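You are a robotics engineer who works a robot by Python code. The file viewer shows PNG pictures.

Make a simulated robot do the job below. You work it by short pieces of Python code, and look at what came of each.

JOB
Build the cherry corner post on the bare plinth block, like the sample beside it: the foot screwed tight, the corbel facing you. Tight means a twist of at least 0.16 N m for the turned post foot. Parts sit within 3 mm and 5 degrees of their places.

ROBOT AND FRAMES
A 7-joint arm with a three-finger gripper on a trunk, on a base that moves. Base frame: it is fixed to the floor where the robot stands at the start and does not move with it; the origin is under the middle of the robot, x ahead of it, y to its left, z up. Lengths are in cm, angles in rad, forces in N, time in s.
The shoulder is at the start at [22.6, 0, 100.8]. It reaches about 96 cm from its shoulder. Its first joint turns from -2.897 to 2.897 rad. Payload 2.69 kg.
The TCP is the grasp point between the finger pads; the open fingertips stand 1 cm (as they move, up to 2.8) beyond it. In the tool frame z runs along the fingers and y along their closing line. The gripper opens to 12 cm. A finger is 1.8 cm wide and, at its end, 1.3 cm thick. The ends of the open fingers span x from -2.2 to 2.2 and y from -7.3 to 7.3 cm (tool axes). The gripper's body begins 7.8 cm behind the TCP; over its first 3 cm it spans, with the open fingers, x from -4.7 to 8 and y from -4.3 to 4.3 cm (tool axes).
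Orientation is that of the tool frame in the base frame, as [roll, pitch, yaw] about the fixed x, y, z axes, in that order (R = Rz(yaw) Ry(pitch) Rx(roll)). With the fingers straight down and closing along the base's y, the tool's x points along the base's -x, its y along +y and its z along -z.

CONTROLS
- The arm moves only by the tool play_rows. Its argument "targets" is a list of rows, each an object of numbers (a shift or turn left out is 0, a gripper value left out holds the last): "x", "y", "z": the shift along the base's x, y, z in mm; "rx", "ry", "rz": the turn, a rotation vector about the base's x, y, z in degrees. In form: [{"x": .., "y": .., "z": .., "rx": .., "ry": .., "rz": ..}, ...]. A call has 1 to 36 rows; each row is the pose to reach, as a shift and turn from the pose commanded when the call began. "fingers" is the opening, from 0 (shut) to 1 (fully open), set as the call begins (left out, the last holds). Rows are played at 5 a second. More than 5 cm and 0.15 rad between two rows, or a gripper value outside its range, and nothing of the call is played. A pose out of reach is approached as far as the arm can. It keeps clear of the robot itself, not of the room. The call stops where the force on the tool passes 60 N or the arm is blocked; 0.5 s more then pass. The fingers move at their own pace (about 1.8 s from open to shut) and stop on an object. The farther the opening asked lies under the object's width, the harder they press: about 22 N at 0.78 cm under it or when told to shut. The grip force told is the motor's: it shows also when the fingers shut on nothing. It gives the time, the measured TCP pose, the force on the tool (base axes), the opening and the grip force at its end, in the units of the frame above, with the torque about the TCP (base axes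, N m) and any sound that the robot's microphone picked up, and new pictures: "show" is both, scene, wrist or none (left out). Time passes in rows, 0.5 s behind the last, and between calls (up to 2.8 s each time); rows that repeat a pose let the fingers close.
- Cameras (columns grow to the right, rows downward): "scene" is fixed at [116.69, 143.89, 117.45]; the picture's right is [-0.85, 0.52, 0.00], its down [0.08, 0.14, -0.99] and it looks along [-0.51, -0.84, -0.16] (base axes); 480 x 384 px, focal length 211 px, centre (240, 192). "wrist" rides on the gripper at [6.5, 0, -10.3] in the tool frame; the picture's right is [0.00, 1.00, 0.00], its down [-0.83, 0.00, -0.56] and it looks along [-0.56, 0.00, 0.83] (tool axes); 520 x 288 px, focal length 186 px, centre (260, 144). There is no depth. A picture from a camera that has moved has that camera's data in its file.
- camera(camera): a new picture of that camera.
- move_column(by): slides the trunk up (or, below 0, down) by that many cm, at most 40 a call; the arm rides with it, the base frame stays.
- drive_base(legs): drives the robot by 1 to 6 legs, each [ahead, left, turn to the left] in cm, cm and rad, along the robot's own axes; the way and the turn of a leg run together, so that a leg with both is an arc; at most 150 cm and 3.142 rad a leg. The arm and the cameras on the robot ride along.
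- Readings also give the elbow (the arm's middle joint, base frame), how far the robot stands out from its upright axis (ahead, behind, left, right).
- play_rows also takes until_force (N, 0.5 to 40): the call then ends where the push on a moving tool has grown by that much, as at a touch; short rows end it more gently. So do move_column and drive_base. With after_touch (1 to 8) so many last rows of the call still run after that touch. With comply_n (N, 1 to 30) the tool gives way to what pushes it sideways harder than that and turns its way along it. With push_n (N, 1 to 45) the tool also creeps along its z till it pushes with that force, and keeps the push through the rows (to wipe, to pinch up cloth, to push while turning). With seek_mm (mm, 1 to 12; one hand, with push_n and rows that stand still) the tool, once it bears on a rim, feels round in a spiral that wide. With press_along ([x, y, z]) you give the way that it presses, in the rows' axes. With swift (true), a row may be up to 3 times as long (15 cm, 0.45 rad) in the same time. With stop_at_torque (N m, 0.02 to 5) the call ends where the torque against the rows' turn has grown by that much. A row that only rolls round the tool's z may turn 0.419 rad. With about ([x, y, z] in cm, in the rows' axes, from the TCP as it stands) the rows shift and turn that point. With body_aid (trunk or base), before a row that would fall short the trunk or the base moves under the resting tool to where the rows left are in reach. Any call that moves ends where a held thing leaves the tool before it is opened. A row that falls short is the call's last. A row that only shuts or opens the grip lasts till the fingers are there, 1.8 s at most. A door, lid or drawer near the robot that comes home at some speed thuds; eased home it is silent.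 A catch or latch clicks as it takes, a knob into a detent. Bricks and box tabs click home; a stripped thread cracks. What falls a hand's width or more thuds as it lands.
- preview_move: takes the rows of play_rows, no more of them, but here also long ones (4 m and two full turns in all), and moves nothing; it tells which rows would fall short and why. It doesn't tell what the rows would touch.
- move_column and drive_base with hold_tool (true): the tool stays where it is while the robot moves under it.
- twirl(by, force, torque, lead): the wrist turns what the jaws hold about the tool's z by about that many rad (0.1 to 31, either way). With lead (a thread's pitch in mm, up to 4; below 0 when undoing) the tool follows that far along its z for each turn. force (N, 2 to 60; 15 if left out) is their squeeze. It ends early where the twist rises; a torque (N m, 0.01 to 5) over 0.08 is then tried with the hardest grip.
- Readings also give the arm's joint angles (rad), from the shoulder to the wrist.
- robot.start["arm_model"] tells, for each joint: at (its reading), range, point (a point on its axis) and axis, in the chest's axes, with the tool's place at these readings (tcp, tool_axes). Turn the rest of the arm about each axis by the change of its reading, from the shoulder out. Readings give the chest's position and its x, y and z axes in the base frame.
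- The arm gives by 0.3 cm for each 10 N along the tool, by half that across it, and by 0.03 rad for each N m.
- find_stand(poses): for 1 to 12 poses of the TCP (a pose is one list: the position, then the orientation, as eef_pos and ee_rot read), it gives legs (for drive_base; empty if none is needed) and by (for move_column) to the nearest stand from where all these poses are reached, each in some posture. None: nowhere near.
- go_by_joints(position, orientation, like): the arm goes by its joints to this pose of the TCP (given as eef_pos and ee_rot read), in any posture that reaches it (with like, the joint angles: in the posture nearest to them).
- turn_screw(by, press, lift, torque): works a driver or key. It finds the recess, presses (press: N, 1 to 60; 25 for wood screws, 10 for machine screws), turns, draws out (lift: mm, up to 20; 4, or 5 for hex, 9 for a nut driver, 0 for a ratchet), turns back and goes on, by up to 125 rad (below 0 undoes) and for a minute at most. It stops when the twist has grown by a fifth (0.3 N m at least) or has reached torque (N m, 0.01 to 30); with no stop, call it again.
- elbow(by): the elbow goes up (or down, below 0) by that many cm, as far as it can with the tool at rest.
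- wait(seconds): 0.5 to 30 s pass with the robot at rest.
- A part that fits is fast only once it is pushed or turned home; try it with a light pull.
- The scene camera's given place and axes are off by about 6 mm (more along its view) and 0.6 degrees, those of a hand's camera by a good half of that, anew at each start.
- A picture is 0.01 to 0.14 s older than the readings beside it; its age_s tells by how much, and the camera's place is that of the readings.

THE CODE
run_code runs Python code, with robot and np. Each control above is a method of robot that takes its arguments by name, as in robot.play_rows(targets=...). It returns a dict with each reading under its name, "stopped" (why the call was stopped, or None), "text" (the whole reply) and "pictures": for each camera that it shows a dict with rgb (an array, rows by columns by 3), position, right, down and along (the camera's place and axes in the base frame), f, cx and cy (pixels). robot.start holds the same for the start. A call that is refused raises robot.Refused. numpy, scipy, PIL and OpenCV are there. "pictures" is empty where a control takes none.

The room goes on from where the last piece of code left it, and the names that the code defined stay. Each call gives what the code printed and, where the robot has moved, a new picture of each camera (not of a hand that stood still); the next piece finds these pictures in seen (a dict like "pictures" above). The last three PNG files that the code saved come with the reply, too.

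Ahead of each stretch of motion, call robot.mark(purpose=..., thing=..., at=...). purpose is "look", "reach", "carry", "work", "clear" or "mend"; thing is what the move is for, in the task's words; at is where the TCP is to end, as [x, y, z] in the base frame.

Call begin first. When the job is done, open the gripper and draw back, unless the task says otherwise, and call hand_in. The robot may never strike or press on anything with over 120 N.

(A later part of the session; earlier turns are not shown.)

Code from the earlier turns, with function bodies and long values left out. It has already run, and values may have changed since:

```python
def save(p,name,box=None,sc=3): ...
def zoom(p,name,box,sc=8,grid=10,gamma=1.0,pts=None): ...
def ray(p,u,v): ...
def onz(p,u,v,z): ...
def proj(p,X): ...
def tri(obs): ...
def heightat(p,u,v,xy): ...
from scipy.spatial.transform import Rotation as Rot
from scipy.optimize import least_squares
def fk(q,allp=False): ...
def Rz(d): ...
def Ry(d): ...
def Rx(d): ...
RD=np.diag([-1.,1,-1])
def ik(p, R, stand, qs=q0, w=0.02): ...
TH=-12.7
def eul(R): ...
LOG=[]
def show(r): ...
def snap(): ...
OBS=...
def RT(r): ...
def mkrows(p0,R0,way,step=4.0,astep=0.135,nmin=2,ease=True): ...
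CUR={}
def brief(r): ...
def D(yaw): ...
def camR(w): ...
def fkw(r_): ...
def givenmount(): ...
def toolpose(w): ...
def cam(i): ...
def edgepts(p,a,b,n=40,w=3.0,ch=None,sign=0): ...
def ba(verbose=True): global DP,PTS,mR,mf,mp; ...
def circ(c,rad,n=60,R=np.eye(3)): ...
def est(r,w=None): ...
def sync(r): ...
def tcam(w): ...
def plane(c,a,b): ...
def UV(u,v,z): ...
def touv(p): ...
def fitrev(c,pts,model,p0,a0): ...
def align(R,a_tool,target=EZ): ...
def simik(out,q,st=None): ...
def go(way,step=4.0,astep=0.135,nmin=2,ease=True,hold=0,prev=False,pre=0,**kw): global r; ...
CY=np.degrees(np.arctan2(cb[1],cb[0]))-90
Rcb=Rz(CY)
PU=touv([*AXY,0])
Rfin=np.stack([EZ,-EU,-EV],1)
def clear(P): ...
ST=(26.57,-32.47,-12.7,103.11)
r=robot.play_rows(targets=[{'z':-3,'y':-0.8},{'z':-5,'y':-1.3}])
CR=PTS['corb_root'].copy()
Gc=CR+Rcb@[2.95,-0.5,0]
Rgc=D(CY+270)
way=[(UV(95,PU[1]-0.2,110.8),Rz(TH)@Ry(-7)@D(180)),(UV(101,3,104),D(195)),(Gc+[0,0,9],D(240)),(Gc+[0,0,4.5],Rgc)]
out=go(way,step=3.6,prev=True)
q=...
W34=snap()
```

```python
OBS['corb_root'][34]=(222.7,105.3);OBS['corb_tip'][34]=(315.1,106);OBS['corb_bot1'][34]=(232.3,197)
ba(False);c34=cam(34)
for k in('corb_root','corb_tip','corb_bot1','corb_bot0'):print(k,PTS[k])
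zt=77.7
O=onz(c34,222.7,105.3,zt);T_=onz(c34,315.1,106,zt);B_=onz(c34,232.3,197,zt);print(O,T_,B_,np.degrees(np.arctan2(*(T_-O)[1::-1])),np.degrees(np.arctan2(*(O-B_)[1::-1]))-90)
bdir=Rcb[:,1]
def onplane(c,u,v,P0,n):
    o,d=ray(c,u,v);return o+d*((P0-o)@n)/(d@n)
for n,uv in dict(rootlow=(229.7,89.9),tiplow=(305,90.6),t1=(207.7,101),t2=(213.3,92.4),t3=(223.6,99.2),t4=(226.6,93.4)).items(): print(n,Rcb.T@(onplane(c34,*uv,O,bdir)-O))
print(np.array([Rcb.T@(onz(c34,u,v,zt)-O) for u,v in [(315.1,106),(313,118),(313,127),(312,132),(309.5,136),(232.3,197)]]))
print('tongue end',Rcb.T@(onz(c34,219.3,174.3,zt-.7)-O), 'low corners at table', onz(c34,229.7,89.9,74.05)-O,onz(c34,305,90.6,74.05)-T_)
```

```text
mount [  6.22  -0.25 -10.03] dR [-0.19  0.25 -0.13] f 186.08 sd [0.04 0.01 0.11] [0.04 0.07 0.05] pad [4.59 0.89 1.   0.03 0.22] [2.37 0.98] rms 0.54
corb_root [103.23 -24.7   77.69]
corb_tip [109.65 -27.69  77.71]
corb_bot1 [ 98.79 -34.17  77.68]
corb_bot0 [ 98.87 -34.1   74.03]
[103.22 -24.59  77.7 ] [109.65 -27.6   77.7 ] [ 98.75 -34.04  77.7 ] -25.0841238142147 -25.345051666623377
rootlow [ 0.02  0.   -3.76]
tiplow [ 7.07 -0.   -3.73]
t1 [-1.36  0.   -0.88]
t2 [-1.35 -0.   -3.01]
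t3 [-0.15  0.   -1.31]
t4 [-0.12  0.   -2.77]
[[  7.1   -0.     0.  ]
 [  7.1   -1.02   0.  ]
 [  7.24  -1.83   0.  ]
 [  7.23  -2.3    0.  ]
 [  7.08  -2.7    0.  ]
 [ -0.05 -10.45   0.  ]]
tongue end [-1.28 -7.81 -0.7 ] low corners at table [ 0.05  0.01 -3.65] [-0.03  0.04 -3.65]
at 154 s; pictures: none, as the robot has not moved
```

```python
Gc=O+Rcb@[2.95,-0.55,0];Gc[2]=76.85
go([(Gc,Rgc)],step=1.8)
W35=snap();e=est(r)[1];print(e,Rcb.T@(e-O))
if not r['stopped'] and np.linalg.norm(r['wrist_force'])<3 and np.linalg.norm(e-Gc)<.4:
    r=robot.play_rows(targets=[{}],fingers=0.0);print(brief(r));W36=snap();zoom(W36,'a.png',(160,85,370,240),6,5,0.7)
```

```text
4 rows
clock: 155.5
eef_pos: [105.68, -26.48, 76.7]
ee_rot: [-3.139, 0.004, 1.134]
wrist_force: [0.6, -0.8, -0.6]
ft_torque: [-0.02, -0.01, -0.01]
finger_gap: 10.59
finger_force: 0.1
joint angles: [-1.124, 1.688, 1.777, 1.464, 1.428, 1.382, -1.667]
elbow: [73.55, -11.23, 106.95]
joints allow a turn about the tool's z of: [4.538, -1.396]
chest position: [38.9, -35.11, 103.22]
LOG 35
[105.71 -26.44  76.75] [ 3.04 -0.62 -0.95]
clock: 156.9
eef_pos: [105.68, -26.47, 76.73]
ee_rot: [-3.141, 0.004, 1.134]
wrist_force: [-0.1, -0.2, 0.4]
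mean force: [0.09, -0.09, -0.01]
ft_torque: [-0.02, -0.01, 0.05]
finger_gap: 8.42
finger_force: 21.5
joint angles: [-1.126, 1.688, 1.777, 1.464, 1.428, 1.382, -1.667]
elbow: [73.55, -11.23, 106.95]
joints allow a turn about the tool's z of: [4.538, -1.396]
chest position: [38.9, -35.11, 103.22]
LOG 36
at 157 s; pictures: scene, wrist, a.png
```

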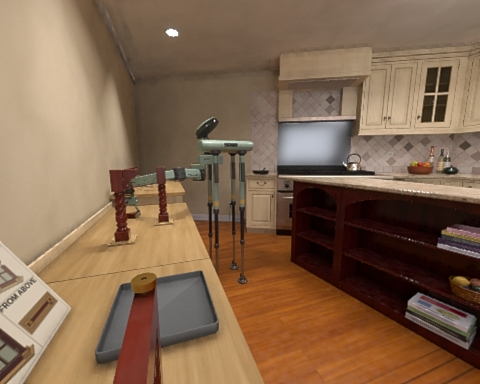

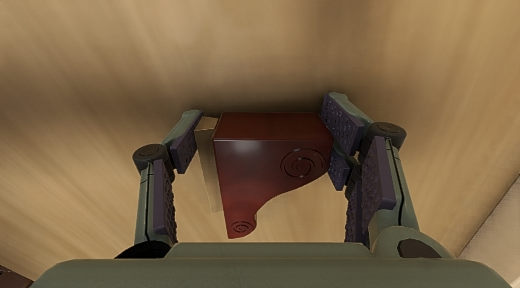

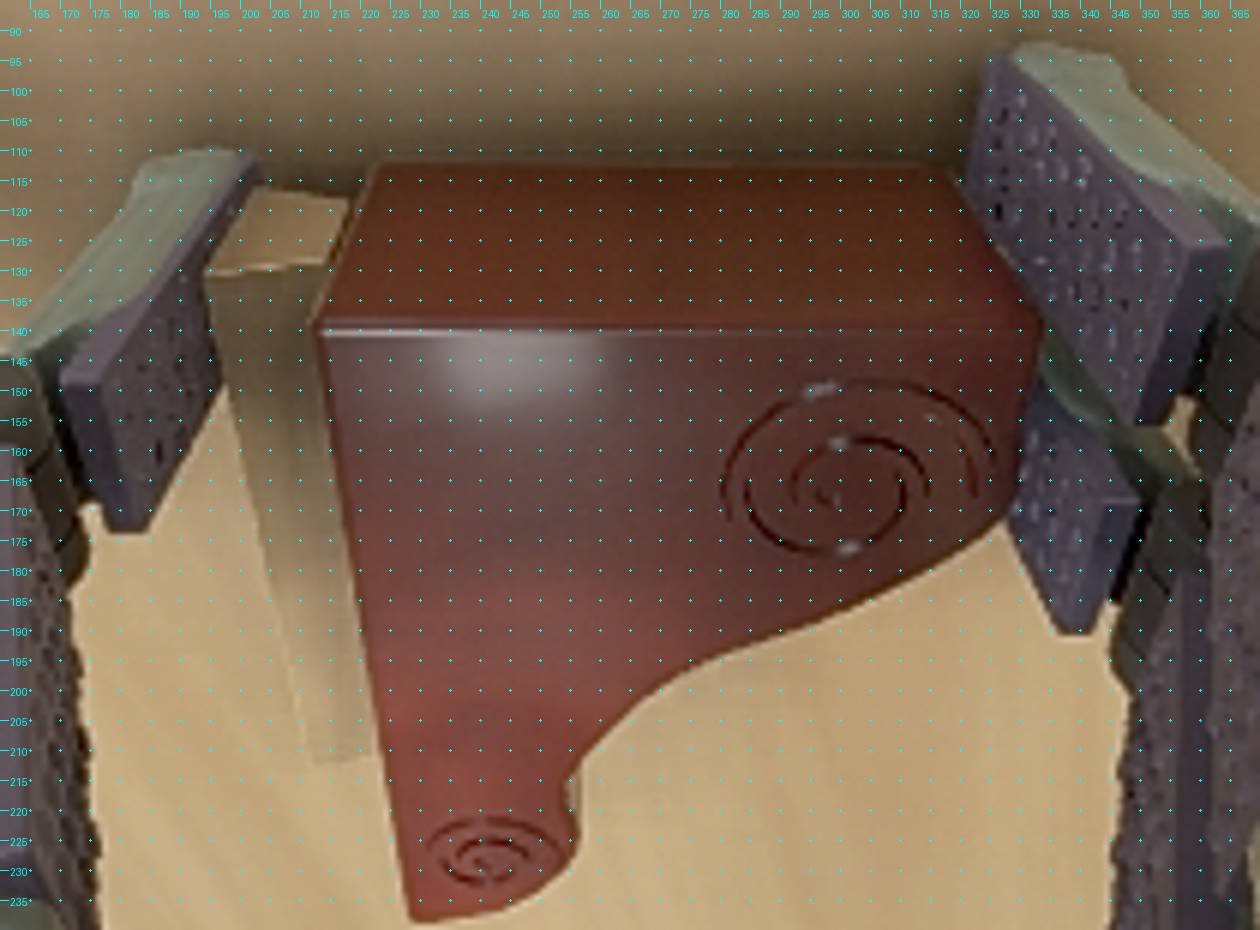

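```python
CM=dict(root=(0,0,0),tip=(7.1,0,0),bot=(0,-10.45,0),rootlow=(0,0,-3.67),tiplow=(7.1,0,-3.67))
def pnp(c,model,obs,R0,p0):
    K=list(obs);M=np.array([model[k] for k in K],float);U=np.array([obs[k] for k in K])
    f=lambda x:(proj(c,M@(Rot.from_rotvec(x[3:]).as_matrix()@R0).T+x[:3])-U).ravel()
    o=least_squares(f,np.r_[p0,0,0,0]);return Rot.from_rotvec(o.x[3:]).as_matrix()@R0,o.x[:3],np.degrees(o.x[3:]),o.fun
Rct0=np.array([[0,1,0],[1,0,0],[0,0,-1.]]).T
Rct,pct,dd,res=pnp(tcam(W36),CM,dict(root=(212,138.7),tip=(334,138.7),bot=(228,239),rootlow=(222.3,112),tiplow=(317.3,112)),Rct0,[.6,-3,-.95]);print(pct,dd,res)
R36,p36=toolpose(W36);print('from table pose',R36.T@(O-p36))
tc=tcam(W36)
for n,uv in dict(t1=(193.8,130.5),t2=(202.3,115.8),t3=(213.7,128.3),t4=(218.2,118)).items(): print(n,Rct.T@(onplane(tc,*uv,pct,Rct[:,1])-pct))
print('tongue end',Rct.T@(onplane(tc,211.3,212.3,pct-0.75*Rct[:,2],Rct[:,2])-pct))
def RR(y,t): return Rz(y)@Ry(t)@RD
print(np.abs(RR(77.3,90)-Rfin).max())
way=[(UV(108,-3,79.5),RR(243,0)),(UV(100,-6,87),RR(195,10)),(UV(91,-7,96),RR(148,25)),(UV(80,-6.5,108),RR(105,52)),(UV(73,-5,119.8),RR(77.3,90))]
out=go(way,step=3.5,prev=True);q=np.array(r['joint angles'])
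def dpost(X):
    U=touv(X);d=np.stack([np.clip(np.abs(U[:,0]-PU[0])-2.8,0,None),np.clip(np.abs(U[:,1]-PU[1])-2.8,0,None),np.clip(U[:,2]-112,0,None)],1);return np.linalg.norm(d,axis=1).min().round(1)
for p,R in out:
    q,e,P=ik(p,R,ST,q,0.05);print(round(e,2),q,'elb',touv(P[3]),'arm',dpost(np.vstack([np.linspace(P[3],P[5],12),np.linspace(P[5],p,8)])),'corb',dpost(p+np.array([[-10,-3,0],[-7,-4.3,2],[9,0,-10]])@R.T))
```

```text
[ 0.53 -2.95 -0.9 ] [ 0.5  0.  -0.1] [-0.1  -0.17  0.31 -0.31  0.   -0.33 -0.32  0.41  0.05  0.48]
from table pose [ 0.61 -3.02 -0.95]
t1 [-1.31  0.   -0.94]
t2 [-1.31  0.   -3.08]
t3 [-0.14  0.   -1.23]
t4 [-0.11  0.   -2.72]
tongue end [-1.26 -7.75 -0.75]
2.220446049250313e-16
28 every row is in reach
0.0 [-1.15  1.72  1.75  1.5   1.41  1.4  -1.66] elb [ 73.53   5.28 107.69] arm 9.9 corb 22.6
0.0 [-1.18  1.75  1.72  1.57  1.41  1.41 -1.6 ] elb [ 72.34   5.71 109.02] arm 10.1 corb 22.6
0.0 [-1.22  1.78  1.7   1.65  1.42  1.41 -1.51] elb [ 71.06   6.16 110.02] arm 10.3 corb 22.8
0.0 [-1.26  1.8   1.67  1.73  1.43  1.41 -1.43] elb [ 69.73   6.58 110.83] arm 10.8 corb 22.4
0.0 [-1.3   1.81  1.65  1.8   1.44  1.4  -1.34] elb [ 68.33   6.99 111.48] arm 11.3 corb 21.4
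0.0 [-1.35  1.83  1.62  1.87  1.46  1.39 -1.24] elb [ 66.87   7.38 112.04] arm 11.9 corb 20.4
0.0 [-1.39  1.84  1.59  1.94  1.46  1.39 -1.14] elb [ 65.3    7.73 112.54] arm 12.6 corb 19.4
0.0 [-1.45  1.84  1.55  2.01  1.47  1.38 -1.03] elb [ 63.49   8.09 112.92] arm 13.3 corb 18.4
0.0 [-1.52  1.84  1.49  2.07  1.47  1.36 -0.91] elb [ 61.07   8.58 112.82] arm 14.1 corb 17.6
0.0 [-1.59  1.82  1.44  2.13  1.46  1.34 -0.79] elb [ 58.61   8.99 112.45] arm 14.8 corb 16.8
0.0 [-1.65  1.8   1.38  2.18  1.44  1.33 -0.65] elb [ 56.17   9.28 111.79] arm 15.4 corb 16.0
0.0 [-1.72  1.76  1.32  2.22  1.41  1.33 -0.5 ] elb [ 53.82   9.45 110.86] arm 16.0 corb 15.4
0.0 [-1.78  1.73  1.26  2.24  1.37  1.34 -0.34] elb [ 51.64   9.5  109.71] arm 16.4 corb 14.8
0.0 [-1.83  1.68  1.2   2.26  1.32  1.36 -0.19] elb [ 49.72   9.45 108.38] arm 16.6 corb 14.3
0.0 [-1.88  1.62  1.13  2.26  1.24  1.39 -0.03] elb [ 47.8    9.33 106.25] arm 16.4 corb 13.9
0.0 [-1.92  1.55  1.07  2.25  1.16  1.42  0.12] elb [ 46.24   9.08 103.87] arm 15.4 corb 13.5
0.0 [-1.95  1.48  1.01  2.23  1.06  1.47  0.26] elb [ 45.24   8.77 101.72] arm 14.6 corb 13.2
0.0 [-1.96  1.43  0.95  2.19  0.97  1.53  0.38] elb [44.77  8.51 99.91] arm 14.1 corb 13.0
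0.0 [-1.96  1.38  0.9   2.15  0.88  1.59  0.49] elb [44.79  8.35 98.49] arm 13.8 corb 13.0
0.0 [-1.94  1.35  0.85  2.09  0.79  1.65  0.58] elb [45.21  8.33 97.47] arm 13.8 corb 13.1
0.0 [-1.92  1.33  0.81  2.04  0.7   1.71  0.65] elb [45.98  8.43 96.77] arm 13.8 corb 13.3
0.0 [-1.9   1.3   0.79  1.98  0.6   1.74  0.67] elb [46.61  8.43 95.89] arm 13.6 corb 14.1
0.0 [-1.88  1.28  0.77  1.93  0.49  1.76  0.68] elb [47.36  8.46 95.14] arm 13.5 corb 15.1
0.0 [-1.85  1.26  0.75  1.88  0.39  1.78  0.68] elb [48.21  8.49 94.47] arm 13.5 corb 16.1
0.0 [-1.83  1.24  0.73  1.85  0.29  1.78  0.68] elb [49.14  8.52 93.85] arm 13.4 corb 17.2
0.0 [-1.8   1.22  0.72  1.82  0.19  1.78  0.67] elb [50.15  8.53 93.26] arm 13.3 corb 18.3
0.0 [-1.77  1.21  0.71  1.8   0.12  1.76  0.67] elb [50.95  8.52 92.83] arm 13.1 corb 19.1
0.0 [-1.76  1.2   0.7   1.79  0.09  1.75  0.66] elb [51.34  8.51 92.63] arm 13.0 corb 19.5
at 157 s; pictures: scene, wrist
```

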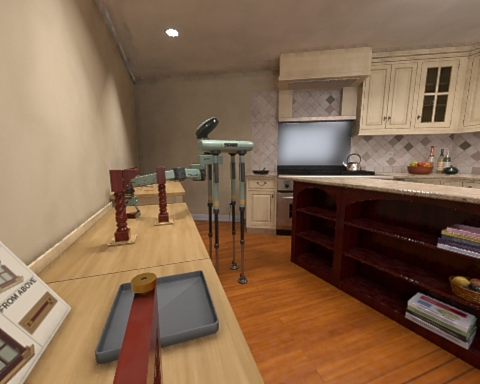

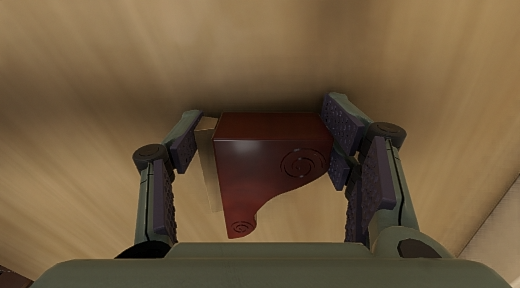

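```python
robot.mark(purpose='carry',thing='corbel',at=[float(x) for x in UV(PU[0]-5.85,PU[1]+0.95,113.2)])
go(way,step=3.5)
W37=snap();print(touv(est(r)[1]),touv(CUR['p']));zoom(W37,'a.png',(160,85,370,240),6,5,0.7);zoom(LOG[-1][2],'b.png',(130,105,280,240),7,0,0.8)
```

```text
28 rows
clock: 163.0
eef_pos: [70.15, -20.74, 119.5]
ee_rot: [-2.002, -1.565, -2.93]
wrist_force: [1.0, 0.4, -1.6]
ft_torque: [-0.01, 0.04, -0.01]
finger_gap: 8.42
finger_force: 21.5
joint angles: [-1.777, 1.206, 0.724, 1.792, 0.082, 1.758, 0.689]
elbow: [51.39, -2.74, 93.08]
joints allow a turn about the tool's z of: [3.142, -1.745]
chest position: [38.91, -35.11, 103.23]
LOG 37
[ 73.02  -4.76 119.54] [ 73.   -5.  119.8]
at 163 s; pictures: scene, wrist, a.png, b.png
```

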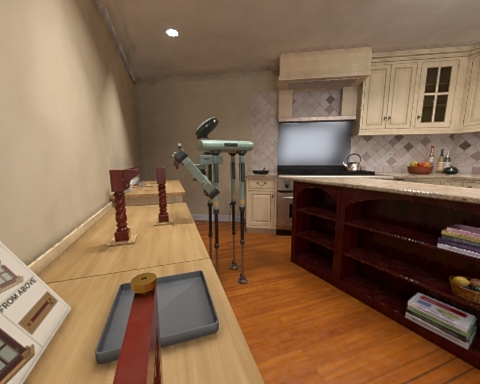

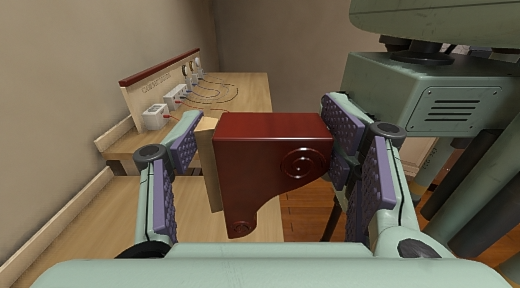

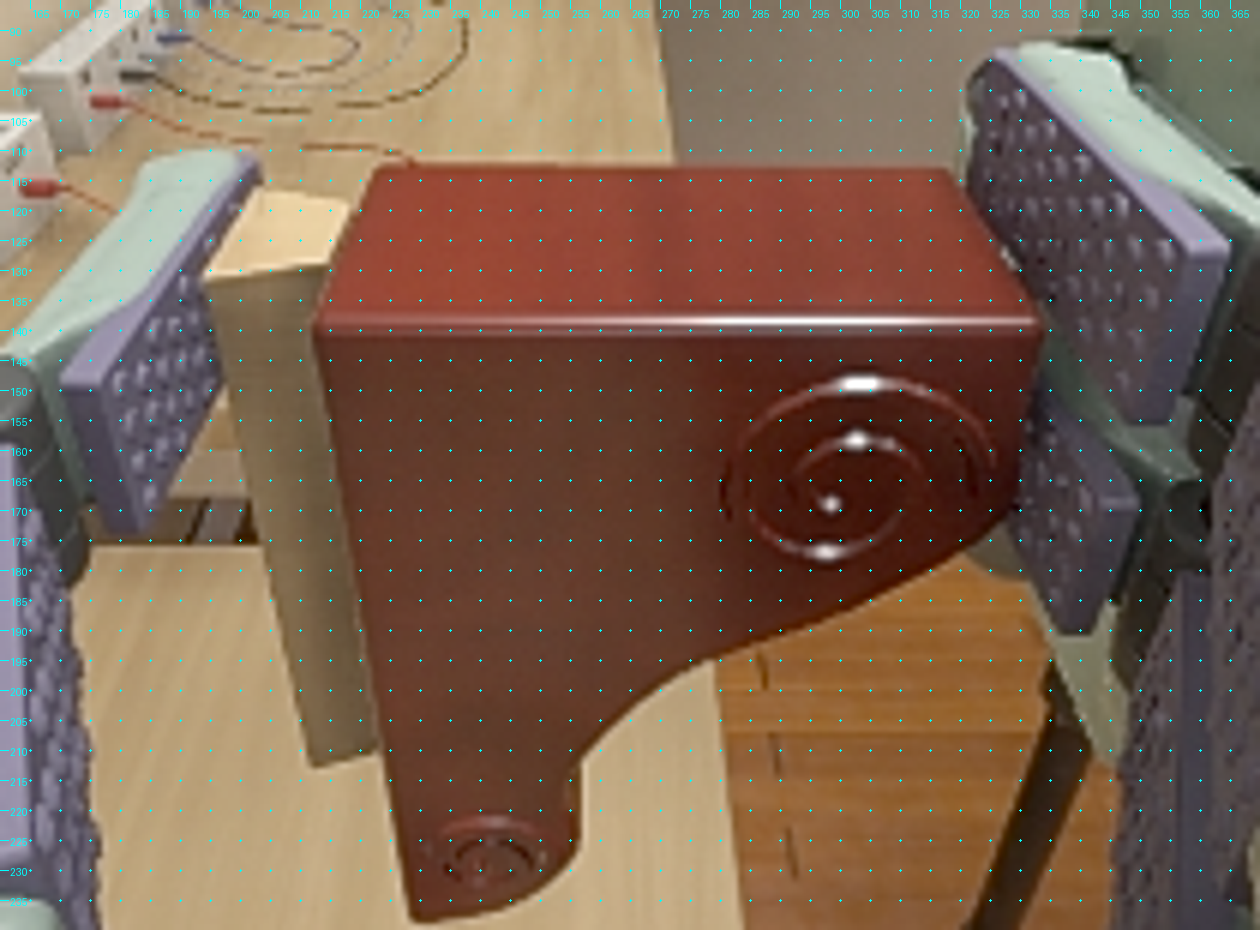

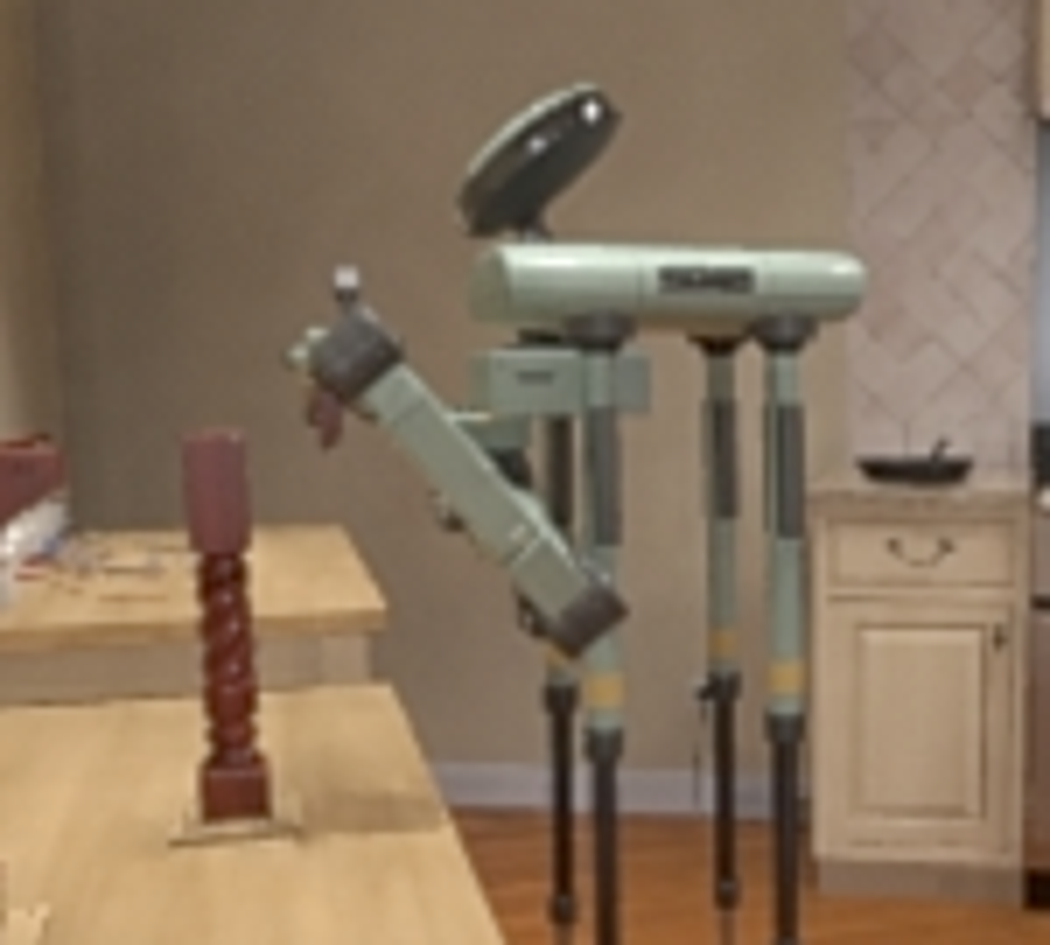

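```python
off0=CUR['p']-est(r)[1]
r=robot.drive_base(legs=[[4.5,21.8,0]]);print(r['text']);sync(r)
W38=snap();print(touv(CUR['p']));zoom(W38,'a.png',(110,140,280,250),8,5,0.6);zoom(LOG[-1][2],'b.png',(130,125,220,230),9,0,0.8)
```

```text
clock: 165.5
eef_pos: [79.18, -0.99, 119.56]
ee_rot: [-2.335, -1.566, -2.599]
wrist_force: [-0.4, 0.7, -2.0]
ft_torque: [0.01, 0.0, 0.0]
finger_gap: 8.42
finger_force: 22.1
joint angles: [-1.777, 1.208, 0.724, 1.794, 0.082, 1.758, 0.689]
elbow: [60.7, 17.18, 93.09]
trunk travel left (down, up): [-60.9, 0.4]
robot x, y, heading: [35.6, -12.41, -0.219]
stands out: [46.3, 30.6, 48.4, 30.6]
chest position: [47.86, -15.17, 103.2]
chest axes: [[0.9756, -0.2195, -0.0002], [0.2195, 0.9756, -0.0002], [0.0002, 0.0001, 1.0]]
LOG 38
[ 77.43  16.47 119.59]
at 166 s; pictures: scene, wrist, a.png, b.png
```

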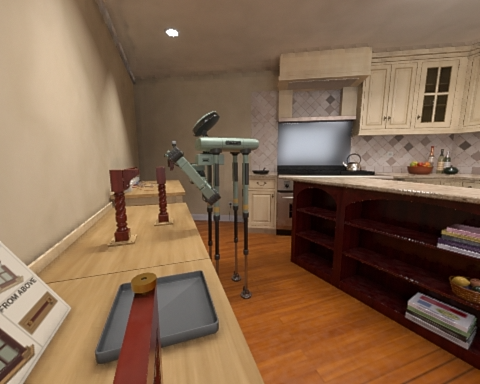

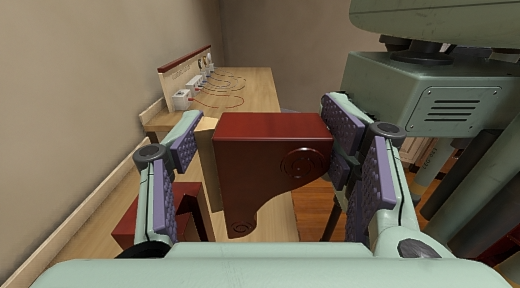

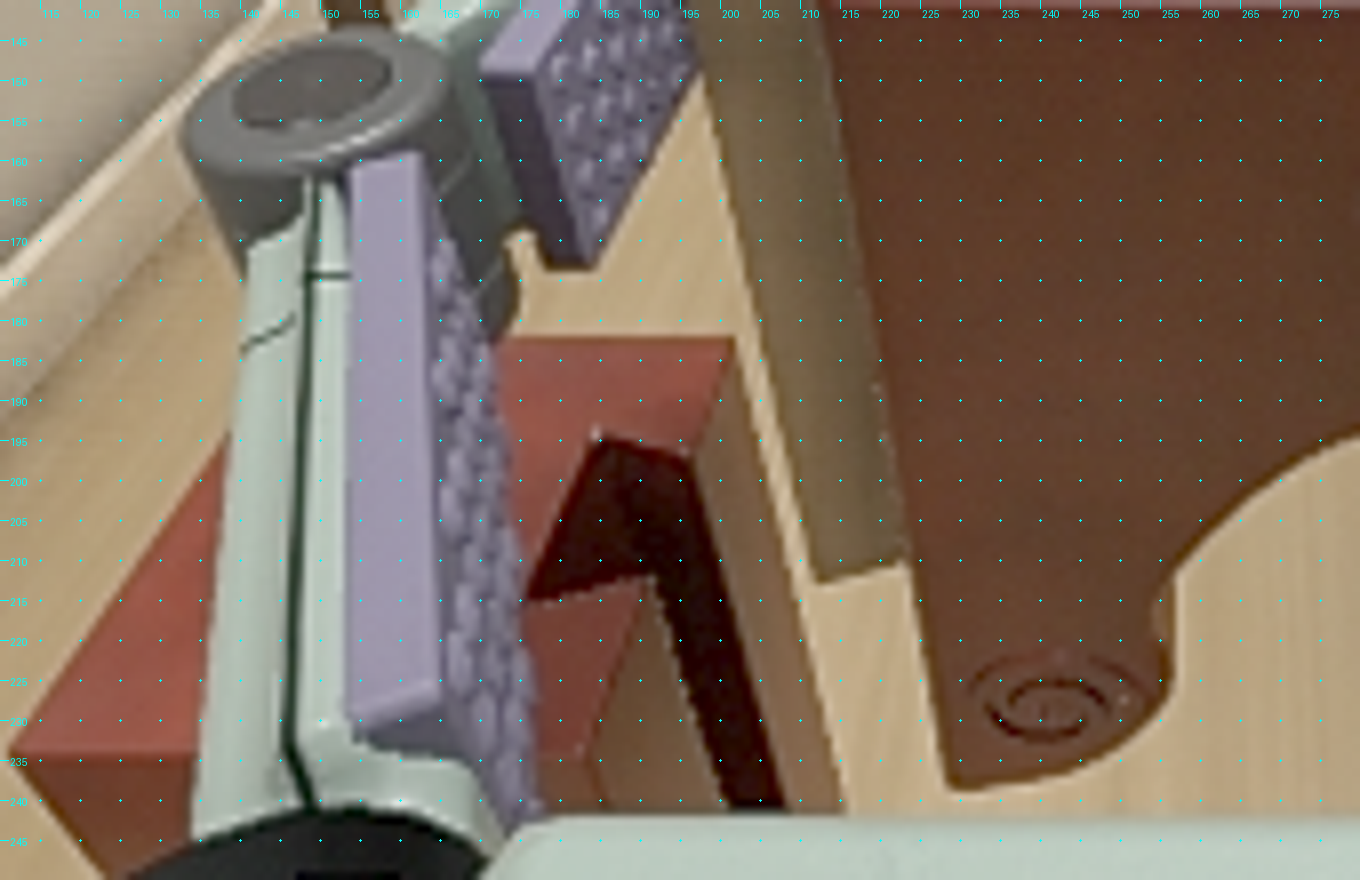

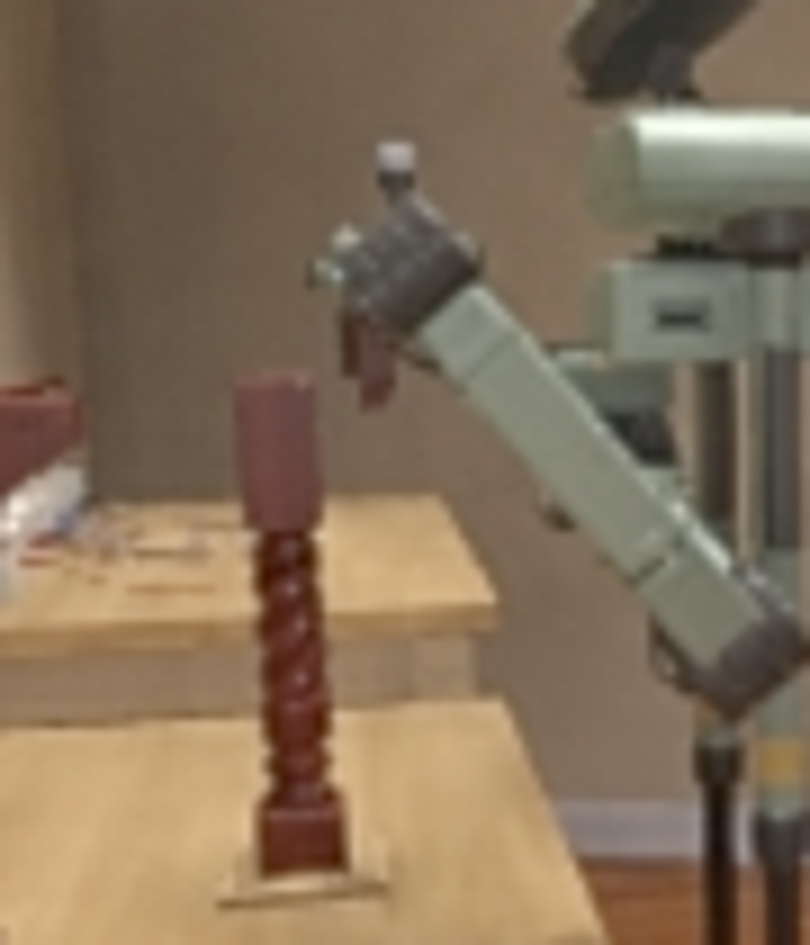

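```python
h=2.79
HM=dict(nr=(-h,-h,0),nl=(-h,h,0),fl=(h,h,0),fr=(h,-h,0),sr=(-1.54,-1.19,0),sl=(-1.54,1.19,0),mr=(-h,-.79,0),ml=(-h,.79,0))
def fithead(c,obs):
    K=list(obs);M=np.array([HM[k] for k in K],float);U=np.array([obs[k] for k in K])
    o=least_squares(lambda x:(proj(c,M@Rz(x[3]).T+x[:3])-U).ravel(),[87.6,-3.4,112,TH]);return o.x,o.fun
c38=cam(38)
ho=dict(nr=(202,182),nl=(182.7,234.3),fl=(110.5,234),sr=(184.3,194.2),sl=(175.3,215.2),mr=(196.5,197.4),ml=(191.3,211.6))
hx,res=fithead(c38,ho);print(hx,touv(hx[:3]),res)
print(pnp(c38,HM,ho,Rz(TH),[87.6,-3.4,112])[1:3])
Rct,pct,dd,res=pnp(tcam(W38),CM,dict(root=(211.8,138.7),tip=(334,138.7),bot=(228.3,239),rootlow=(222.3,112.2),tiplow=(317.6,112.7)),Rct0,[.6,-3,-.95]);print(pct,dd,res)
R38,p38=toolpose(W38)
def cw(X,R=None,p=None): return (p38 if p is None else p)+(R38 if R is None else R)@(pct+Rct@np.array(X,float))
print('tool',touv(p38),np.degrees(touv(Rot.from_matrix(R38@Rfin.T).as_rotvec())))
print('tongue end back mid',touv(cw([-1.3,-7.85,-1.835])),'top back mid',touv(cw([-1.3,0,-1.835])),'bottom',touv(cw([0,-10.45,-1.835])))
print('check corner',proj(c38,cw([-1.3,-7.85,-.75])),Rct.T@(onplane(tcam(W38),211.7,213,pct-0.75*Rct[:,2],Rct[:,2])-pct))
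print('slot back mid',touv(hx[:3]+Rz(hx[3])@[-1.54,0,0]))
```

```text
[ 87.56  -3.83 112.16 -12.96] [ 86.26  15.51 112.16] [ 0.03 -0.28  0.38 -0.14  0.15 -0.14  0.13 -0.32 -0.48  0.68 -0.09 -0.12
 -0.16  0.26]
(array([ 87.56,  -3.81, 112.17]), array([ 0.83,  0.18, -0.22]))
[ 0.52 -2.97 -0.87] [ 0.03 -0.16 -0.28] [-0.07 -0.14  0.19 -0.09 -0.11 -0.19 -0.06  0.42  0.    0.02]
tool [ 77.41  16.39 119.66] [ 0.22 -0.26  0.06]
tongue end back mid [ 81.68  15.47 112.33] top back mid [ 81.68  15.42 120.18] bottom [ 80.38  15.49 109.73]
check corner [211.21 213.07] [-1.26 -7.84 -0.75]
slot back mid [ 84.72  15.52 112.16]
at 166 s; pictures: none, as the robot has not moved
```

```python
Rk=CUR['R']
go([(CUR['p']+UV(1.3,0.03,0.45),Rk),(CUR['p']+UV(2.95,0.05,0.5),Rk)],step=1.2)
W39=snap();print(touv(est(r)[1]),touv(CUR['p']));zoom(W39,'a.png',(140,170,260,245),11,5,0.6)
```

```text
4 rows
clock: 166.9
eef_pos: [82.12, -1.64, 119.89]
ee_rot: [-2.476, -1.566, -2.458]
wrist_force: [-0.8, -0.3, -1.2]
ft_torque: [0.01, 0.01, 0.01]
finger_gap: 8.42
finger_force: 21.6
joint angles: [-1.71, 1.234, 0.731, 1.745, 0.12, 1.744, 0.71]
elbow: [62.81, 17.32, 93.6]
joints allow a turn about the tool's z of: [2.967, -2.443]
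chest position: [47.86, -15.15, 103.21]
LOG 39
[ 80.48  16.47 120.  ] [ 80.38  16.52 120.09]
at 167 s; pictures: scene, wrist, a.png
```

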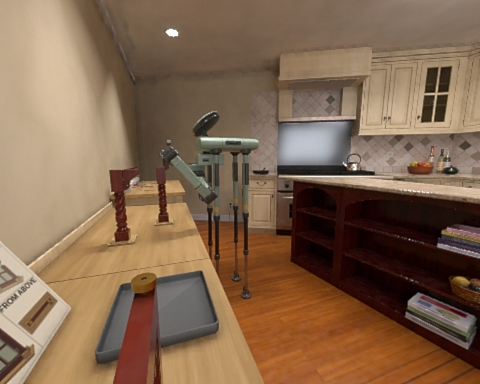

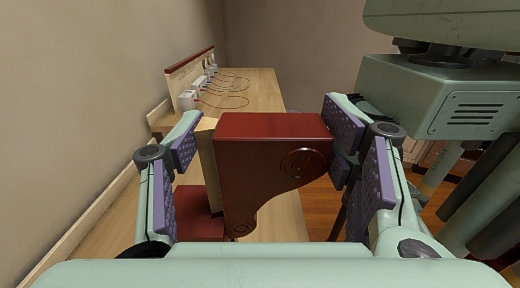

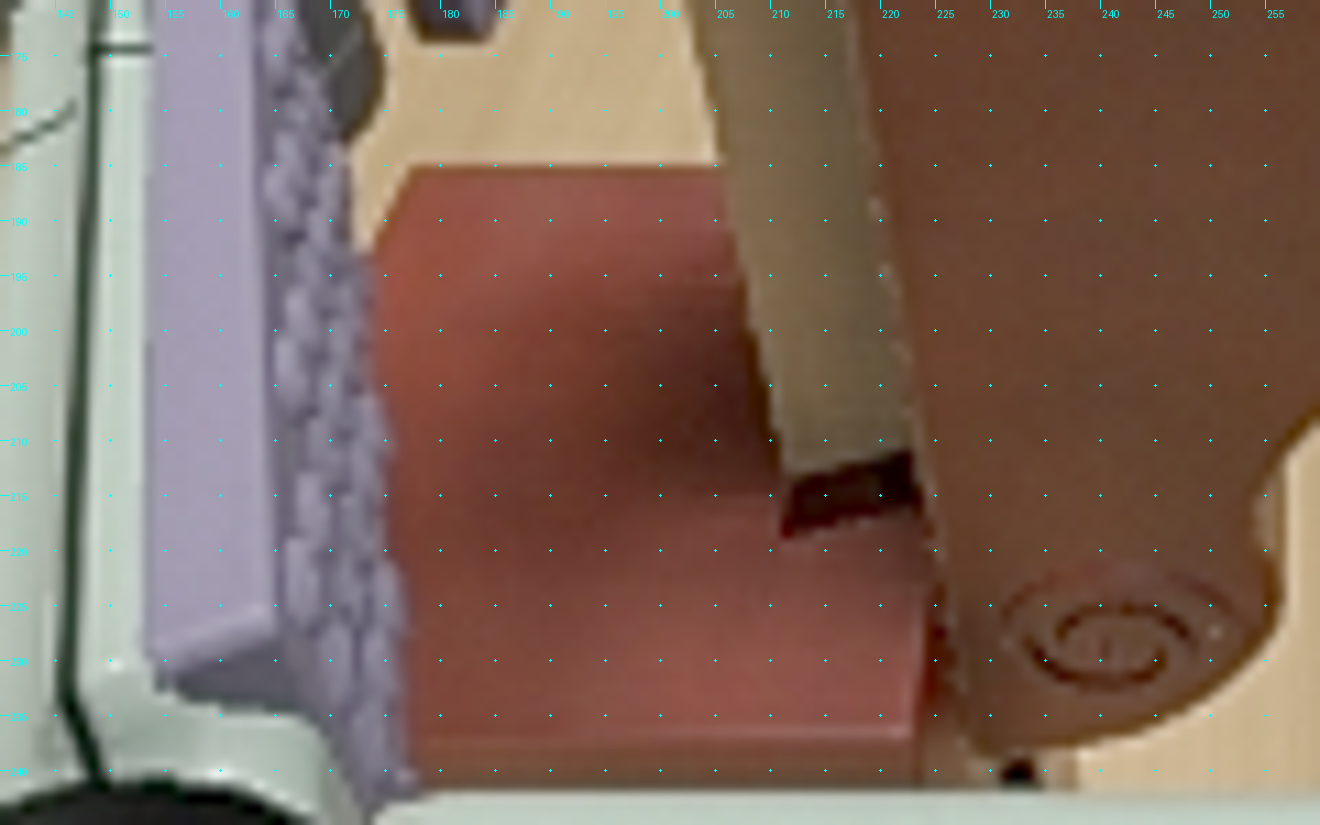

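```python
c39=cam(39);ho2=dict(fr=(177.3,184.9),sl=(210.5,219),nl=(222.7,237.2))
print(tri([(c38,*ho['sl']),(c39,*ho2['sl'])]),touv(tri([(c38,*ho['sl']),(c39,*ho2['sl'])])[0]))
for k,uv in ho2.items(): print(k,proj(c39,hx[:3]+Rz(hx[3])@np.array(HM[k])),uv,touv(onz(c39,*uv,hx[2])))
R39,p39=toolpose(W39)
print('tongue near back corner',touv(cw([-1.26,-7.84,-.75],R39,p39)),'back face',touv(cw([0,-10,0],R39,p39)))
```

```text
(array([ 86.56,  -2.94, 111.42]), [0.03, 0.03]) [ 85.09  16.16 111.42]
fr [178.62 184.55] (177.3, 184.9) [ 89.16  12.76 112.16]
sl [212.12 219.02] (210.5, 219) [ 84.87  16.71 112.16]
nl [223.62 237.27] (222.7, 237.2) [ 83.56  18.31 112.16]
tongue near back corner [ 84.71  16.56 112.78] back face [ 83.45  17.32 110.63]
at 167 s; pictures: none, as the robot has not moved
```

```python
P1=CUR['p']+UV(0.04,0.02,0)
go([(P1-[0,0,2.0],Rk)],step=0.25,ease=False,until_force=4)
W40=snap();print(touv(est(r)[1]),touv(CUR['p']));zoom(W40,'a.png',(140,150,260,245),9,5,0.6)
```

```text
9 rows
clock: 169.2
eef_pos: [82.1, -1.62, 118.06]
ee_rot: [-2.372, -1.564, -2.559]
wrist_force: [0.3, -0.2, -1.1]
ft_torque: [0.03, 0.01, -0.02]
finger_gap: 8.42
finger_force: 21.6
joint angles: [-1.731, 1.199, 0.756, 1.77, 0.138, 1.756, 0.731]
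elbow: [62.16, 16.91, 92.41]
joints allow a turn about the tool's z of: [2.967, -2.618]
chest position: [47.93, -15.35, 103.07]
LOG 40
[ 80.44  16.46 118.01] [ 80.42  16.54 118.09]
at 169 s; pictures: scene, wrist, a.png
```

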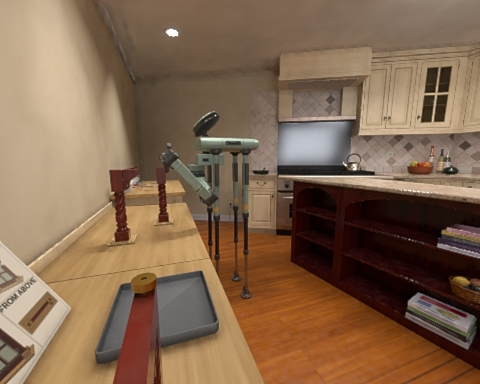

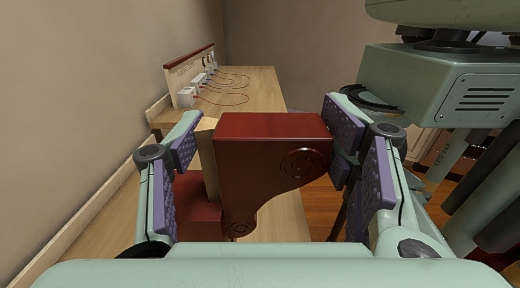

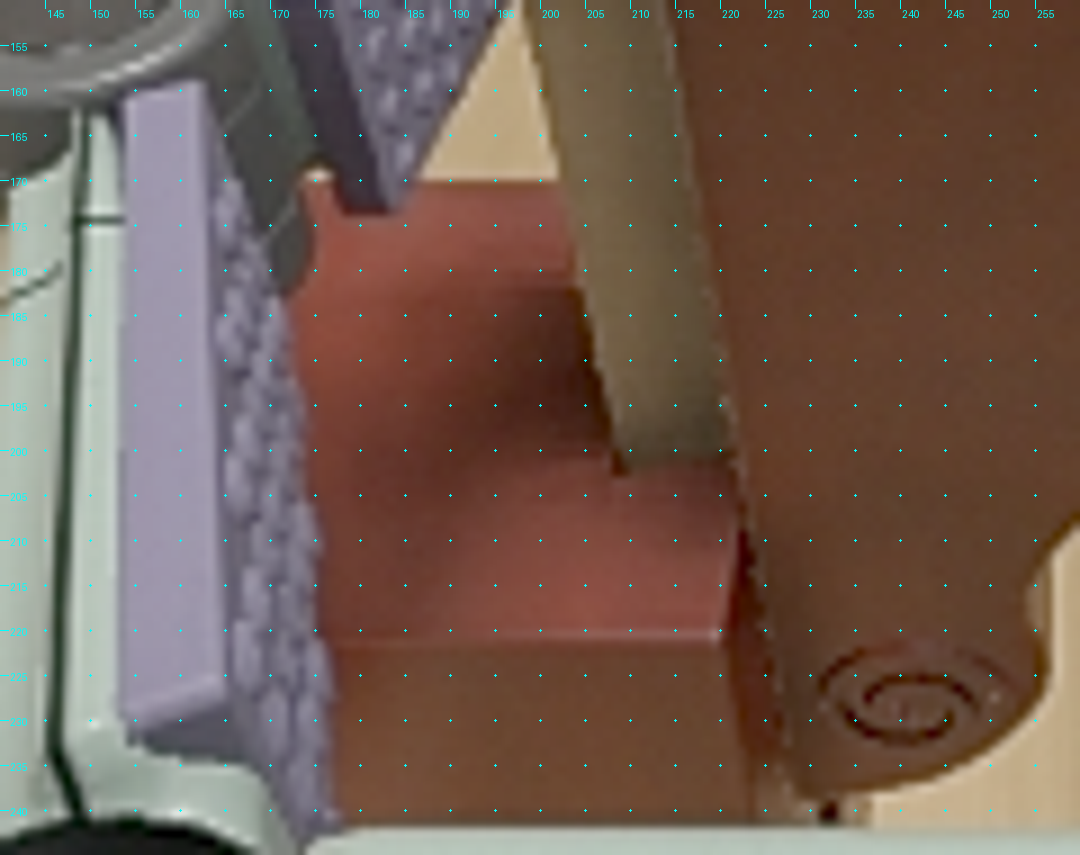

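```python
Pe=CUR['p'].copy();Pe[2]=113.4
robot.mark(purpose='work',thing='corbel',at=[float(x) for x in Pe])
go([(Pe,Rk)],step=0.45,until_force=5)
W41=snap();print(touv(est(r)[1]),touv(CUR['p']));zoom(W41,'a.png',(120,85,370,245),5,5,0.6)
```

```text
12 rows
clock: 172.1
eef_pos: [82.19, -1.48, 113.28]
ee_rot: [-2.513, -1.566, -2.419]
wrist_force: [-1.0, 0.1, -1.3]
ft_torque: [-0.01, 0.04, 0.0]
finger_gap: 8.42
finger_force: 21.5
joint angles: [-1.761, 1.101, 0.806, 1.812, 0.201, 1.798, 0.764]
elbow: [61.13, 15.8, 89.15]
joints allow a turn about the tool's z of: [2.793, -2.793]
chest position: [47.93, -15.35, 103.11]
LOG 41
[ 80.46  16.54 113.4 ] [ 80.42  16.54 113.4 ]
at 172 s; pictures: scene, wrist, a.png
```

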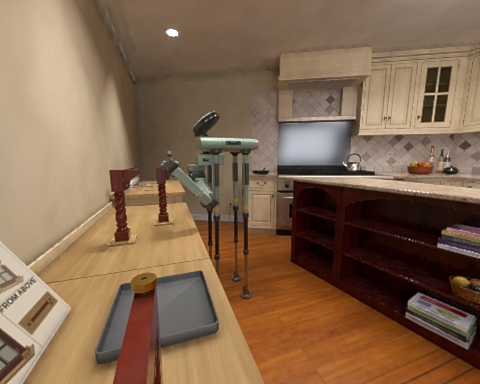

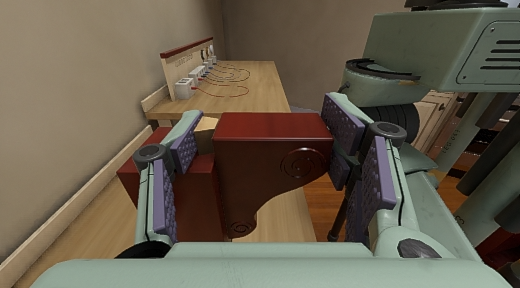

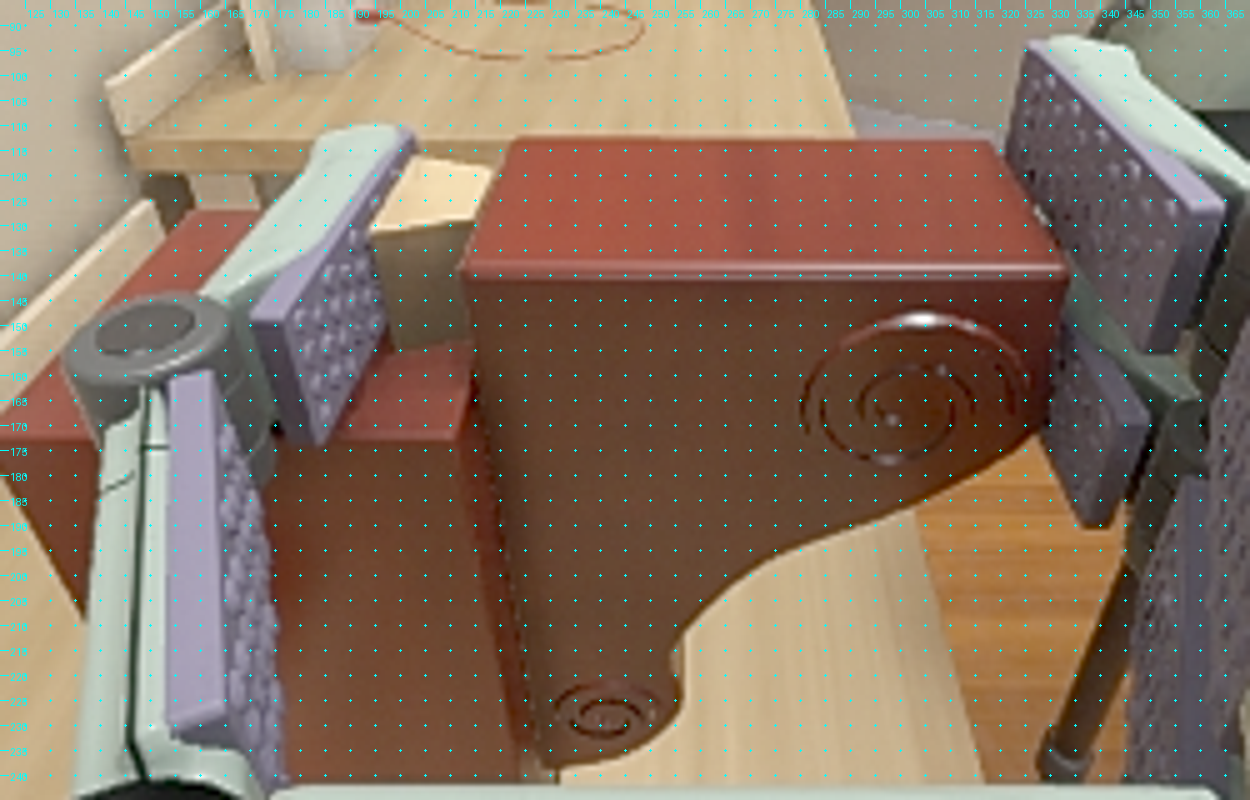

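```python
r=robot.play_rows(targets=[{'z':-1.5}]*4,fingers=8.45/12);print(brief(r));CUR['p']=CUR['p']-[0,0,.15]
W42=snap();zoom(W42,'a.png',(110,85,370,245),5,5,0.6)
```

```text
clock: 173.0
eef_pos: [82.2, -1.59, 113.15]
ee_rot: [-2.535, -1.565, -2.398]
wrist_force: [0.5, -0.4, 0.3]
mean force: [0.22, -0.17, 0.38]
ft_torque: [-0.01, 0.01, 0.01]
finger_gap: 8.42
finger_force: 0.2
joint angles: [-1.763, 1.096, 0.808, 1.815, 0.204, 1.799, 0.763]
elbow: [61.36, 15.6, 88.76]
joints allow a turn about the tool's z of: [2.793, -2.793]
chest position: [47.92, -15.35, 103.11]
LOG 42
at 173 s; pictures: scene, wrist, a.png
```

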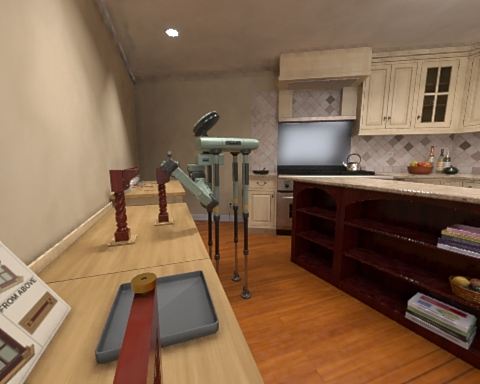

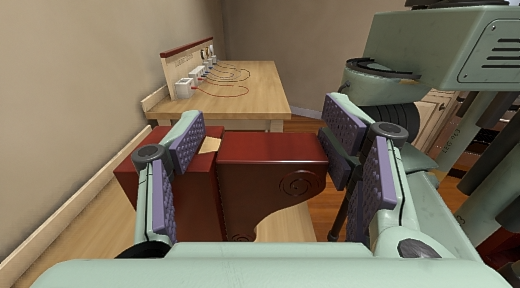

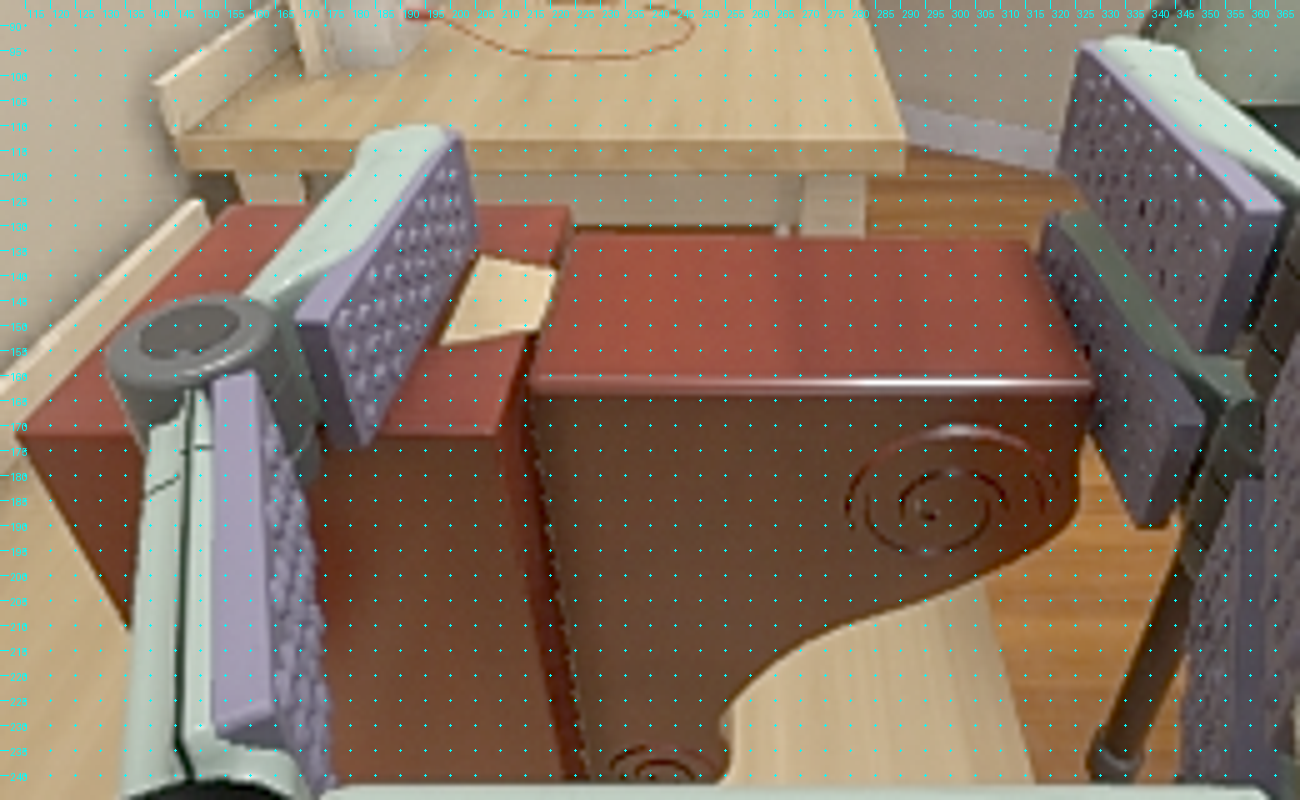

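```python
Pw=CUR['p']+UV(-3,12,7)
robot.mark(purpose='clear',thing='corbel',at=[float(x) for x in Pw])
way=[(CUR['p']+UV(0,0.3,1.5),Rk),(Pw,Rk)]
out=go(way,step=2.5,prev=True)
ST=(35.64,-12.58,-12.7,103.1);simik(out[-1:],np.array(r['joint angles']))
```

```text
8 would fall short: row 7, 8 (row 7: joint 6 at its end (1 is at the shoulder); short by 1.0 cm and 0.017 rad; no clear posture reaches the last pose from here; it does with the base 7.1 cm ahead and 7.1 to the left; it does with the tool turned by [0.0, 0.0, 0.262] rad about the base axes; with body_aid the robot looks for a place from which the rows are in reach)
2.55 [-1.79  1.36  0.82  1.41 -0.    1.98  0.8 ] elbow [54.86 31.   98.1 ] wrist [ 76.64  50.29 119.6 ]
at 173 s; pictures: scene, wrist
```

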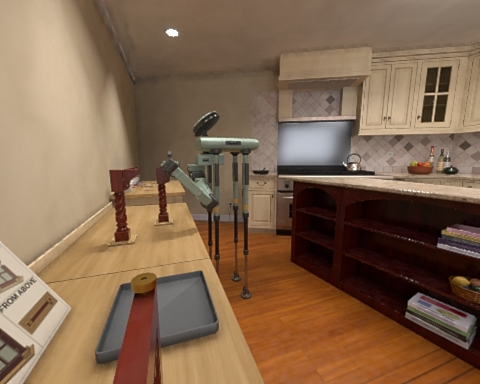

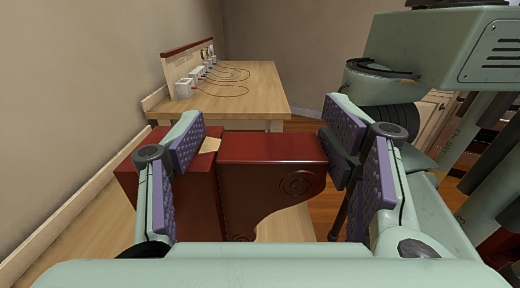

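```python
Pw=CUR['p']+UV(-7,12,6)
robot.mark(purpose='clear',thing='corbel',at=[float(x) for x in Pw])
way=[(CUR['p']+UV(0,0.5,1.8),Rk),(Pw,Rz(32)@Rk)]
rows,_=mkrows(CUR['p'],CUR['R'],way,2.5);t=robot.preview_move(targets=rows)['text'];print(t)
if 'every row' in t:
    go(way,step=2.5,pre=1,fingers=1.0)
    W43=snap();zoom(W43,'a.png',(170,115,330,250),8,5,0.6);zoom(LOG[-1][2],'b.png',(100,140,200,250),9,5,0.8)
```

```text
every row is in reach
9 rows
clock: 175.9
eef_pos: [78.08, 11.78, 119.09]
ee_rot: [-2.222, -1.565, -2.152]
wrist_force: [0.0, -0.5, -1.2]
ft_torque: [-0.02, 0.0, -0.06]
finger_gap: 11.97
finger_force: 0.1
joint angles: [-2.026, 1.216, 0.656, 1.593, 0.305, 1.763, 0.705]
elbow: [51.83, 16.8, 93.24]
joints allow a turn about the tool's z of: [2.793, -0.175]
chest position: [47.93, -15.35, 103.11]
LOG 43
at 176 s; pictures: scene, wrist, a.png, b.png
```

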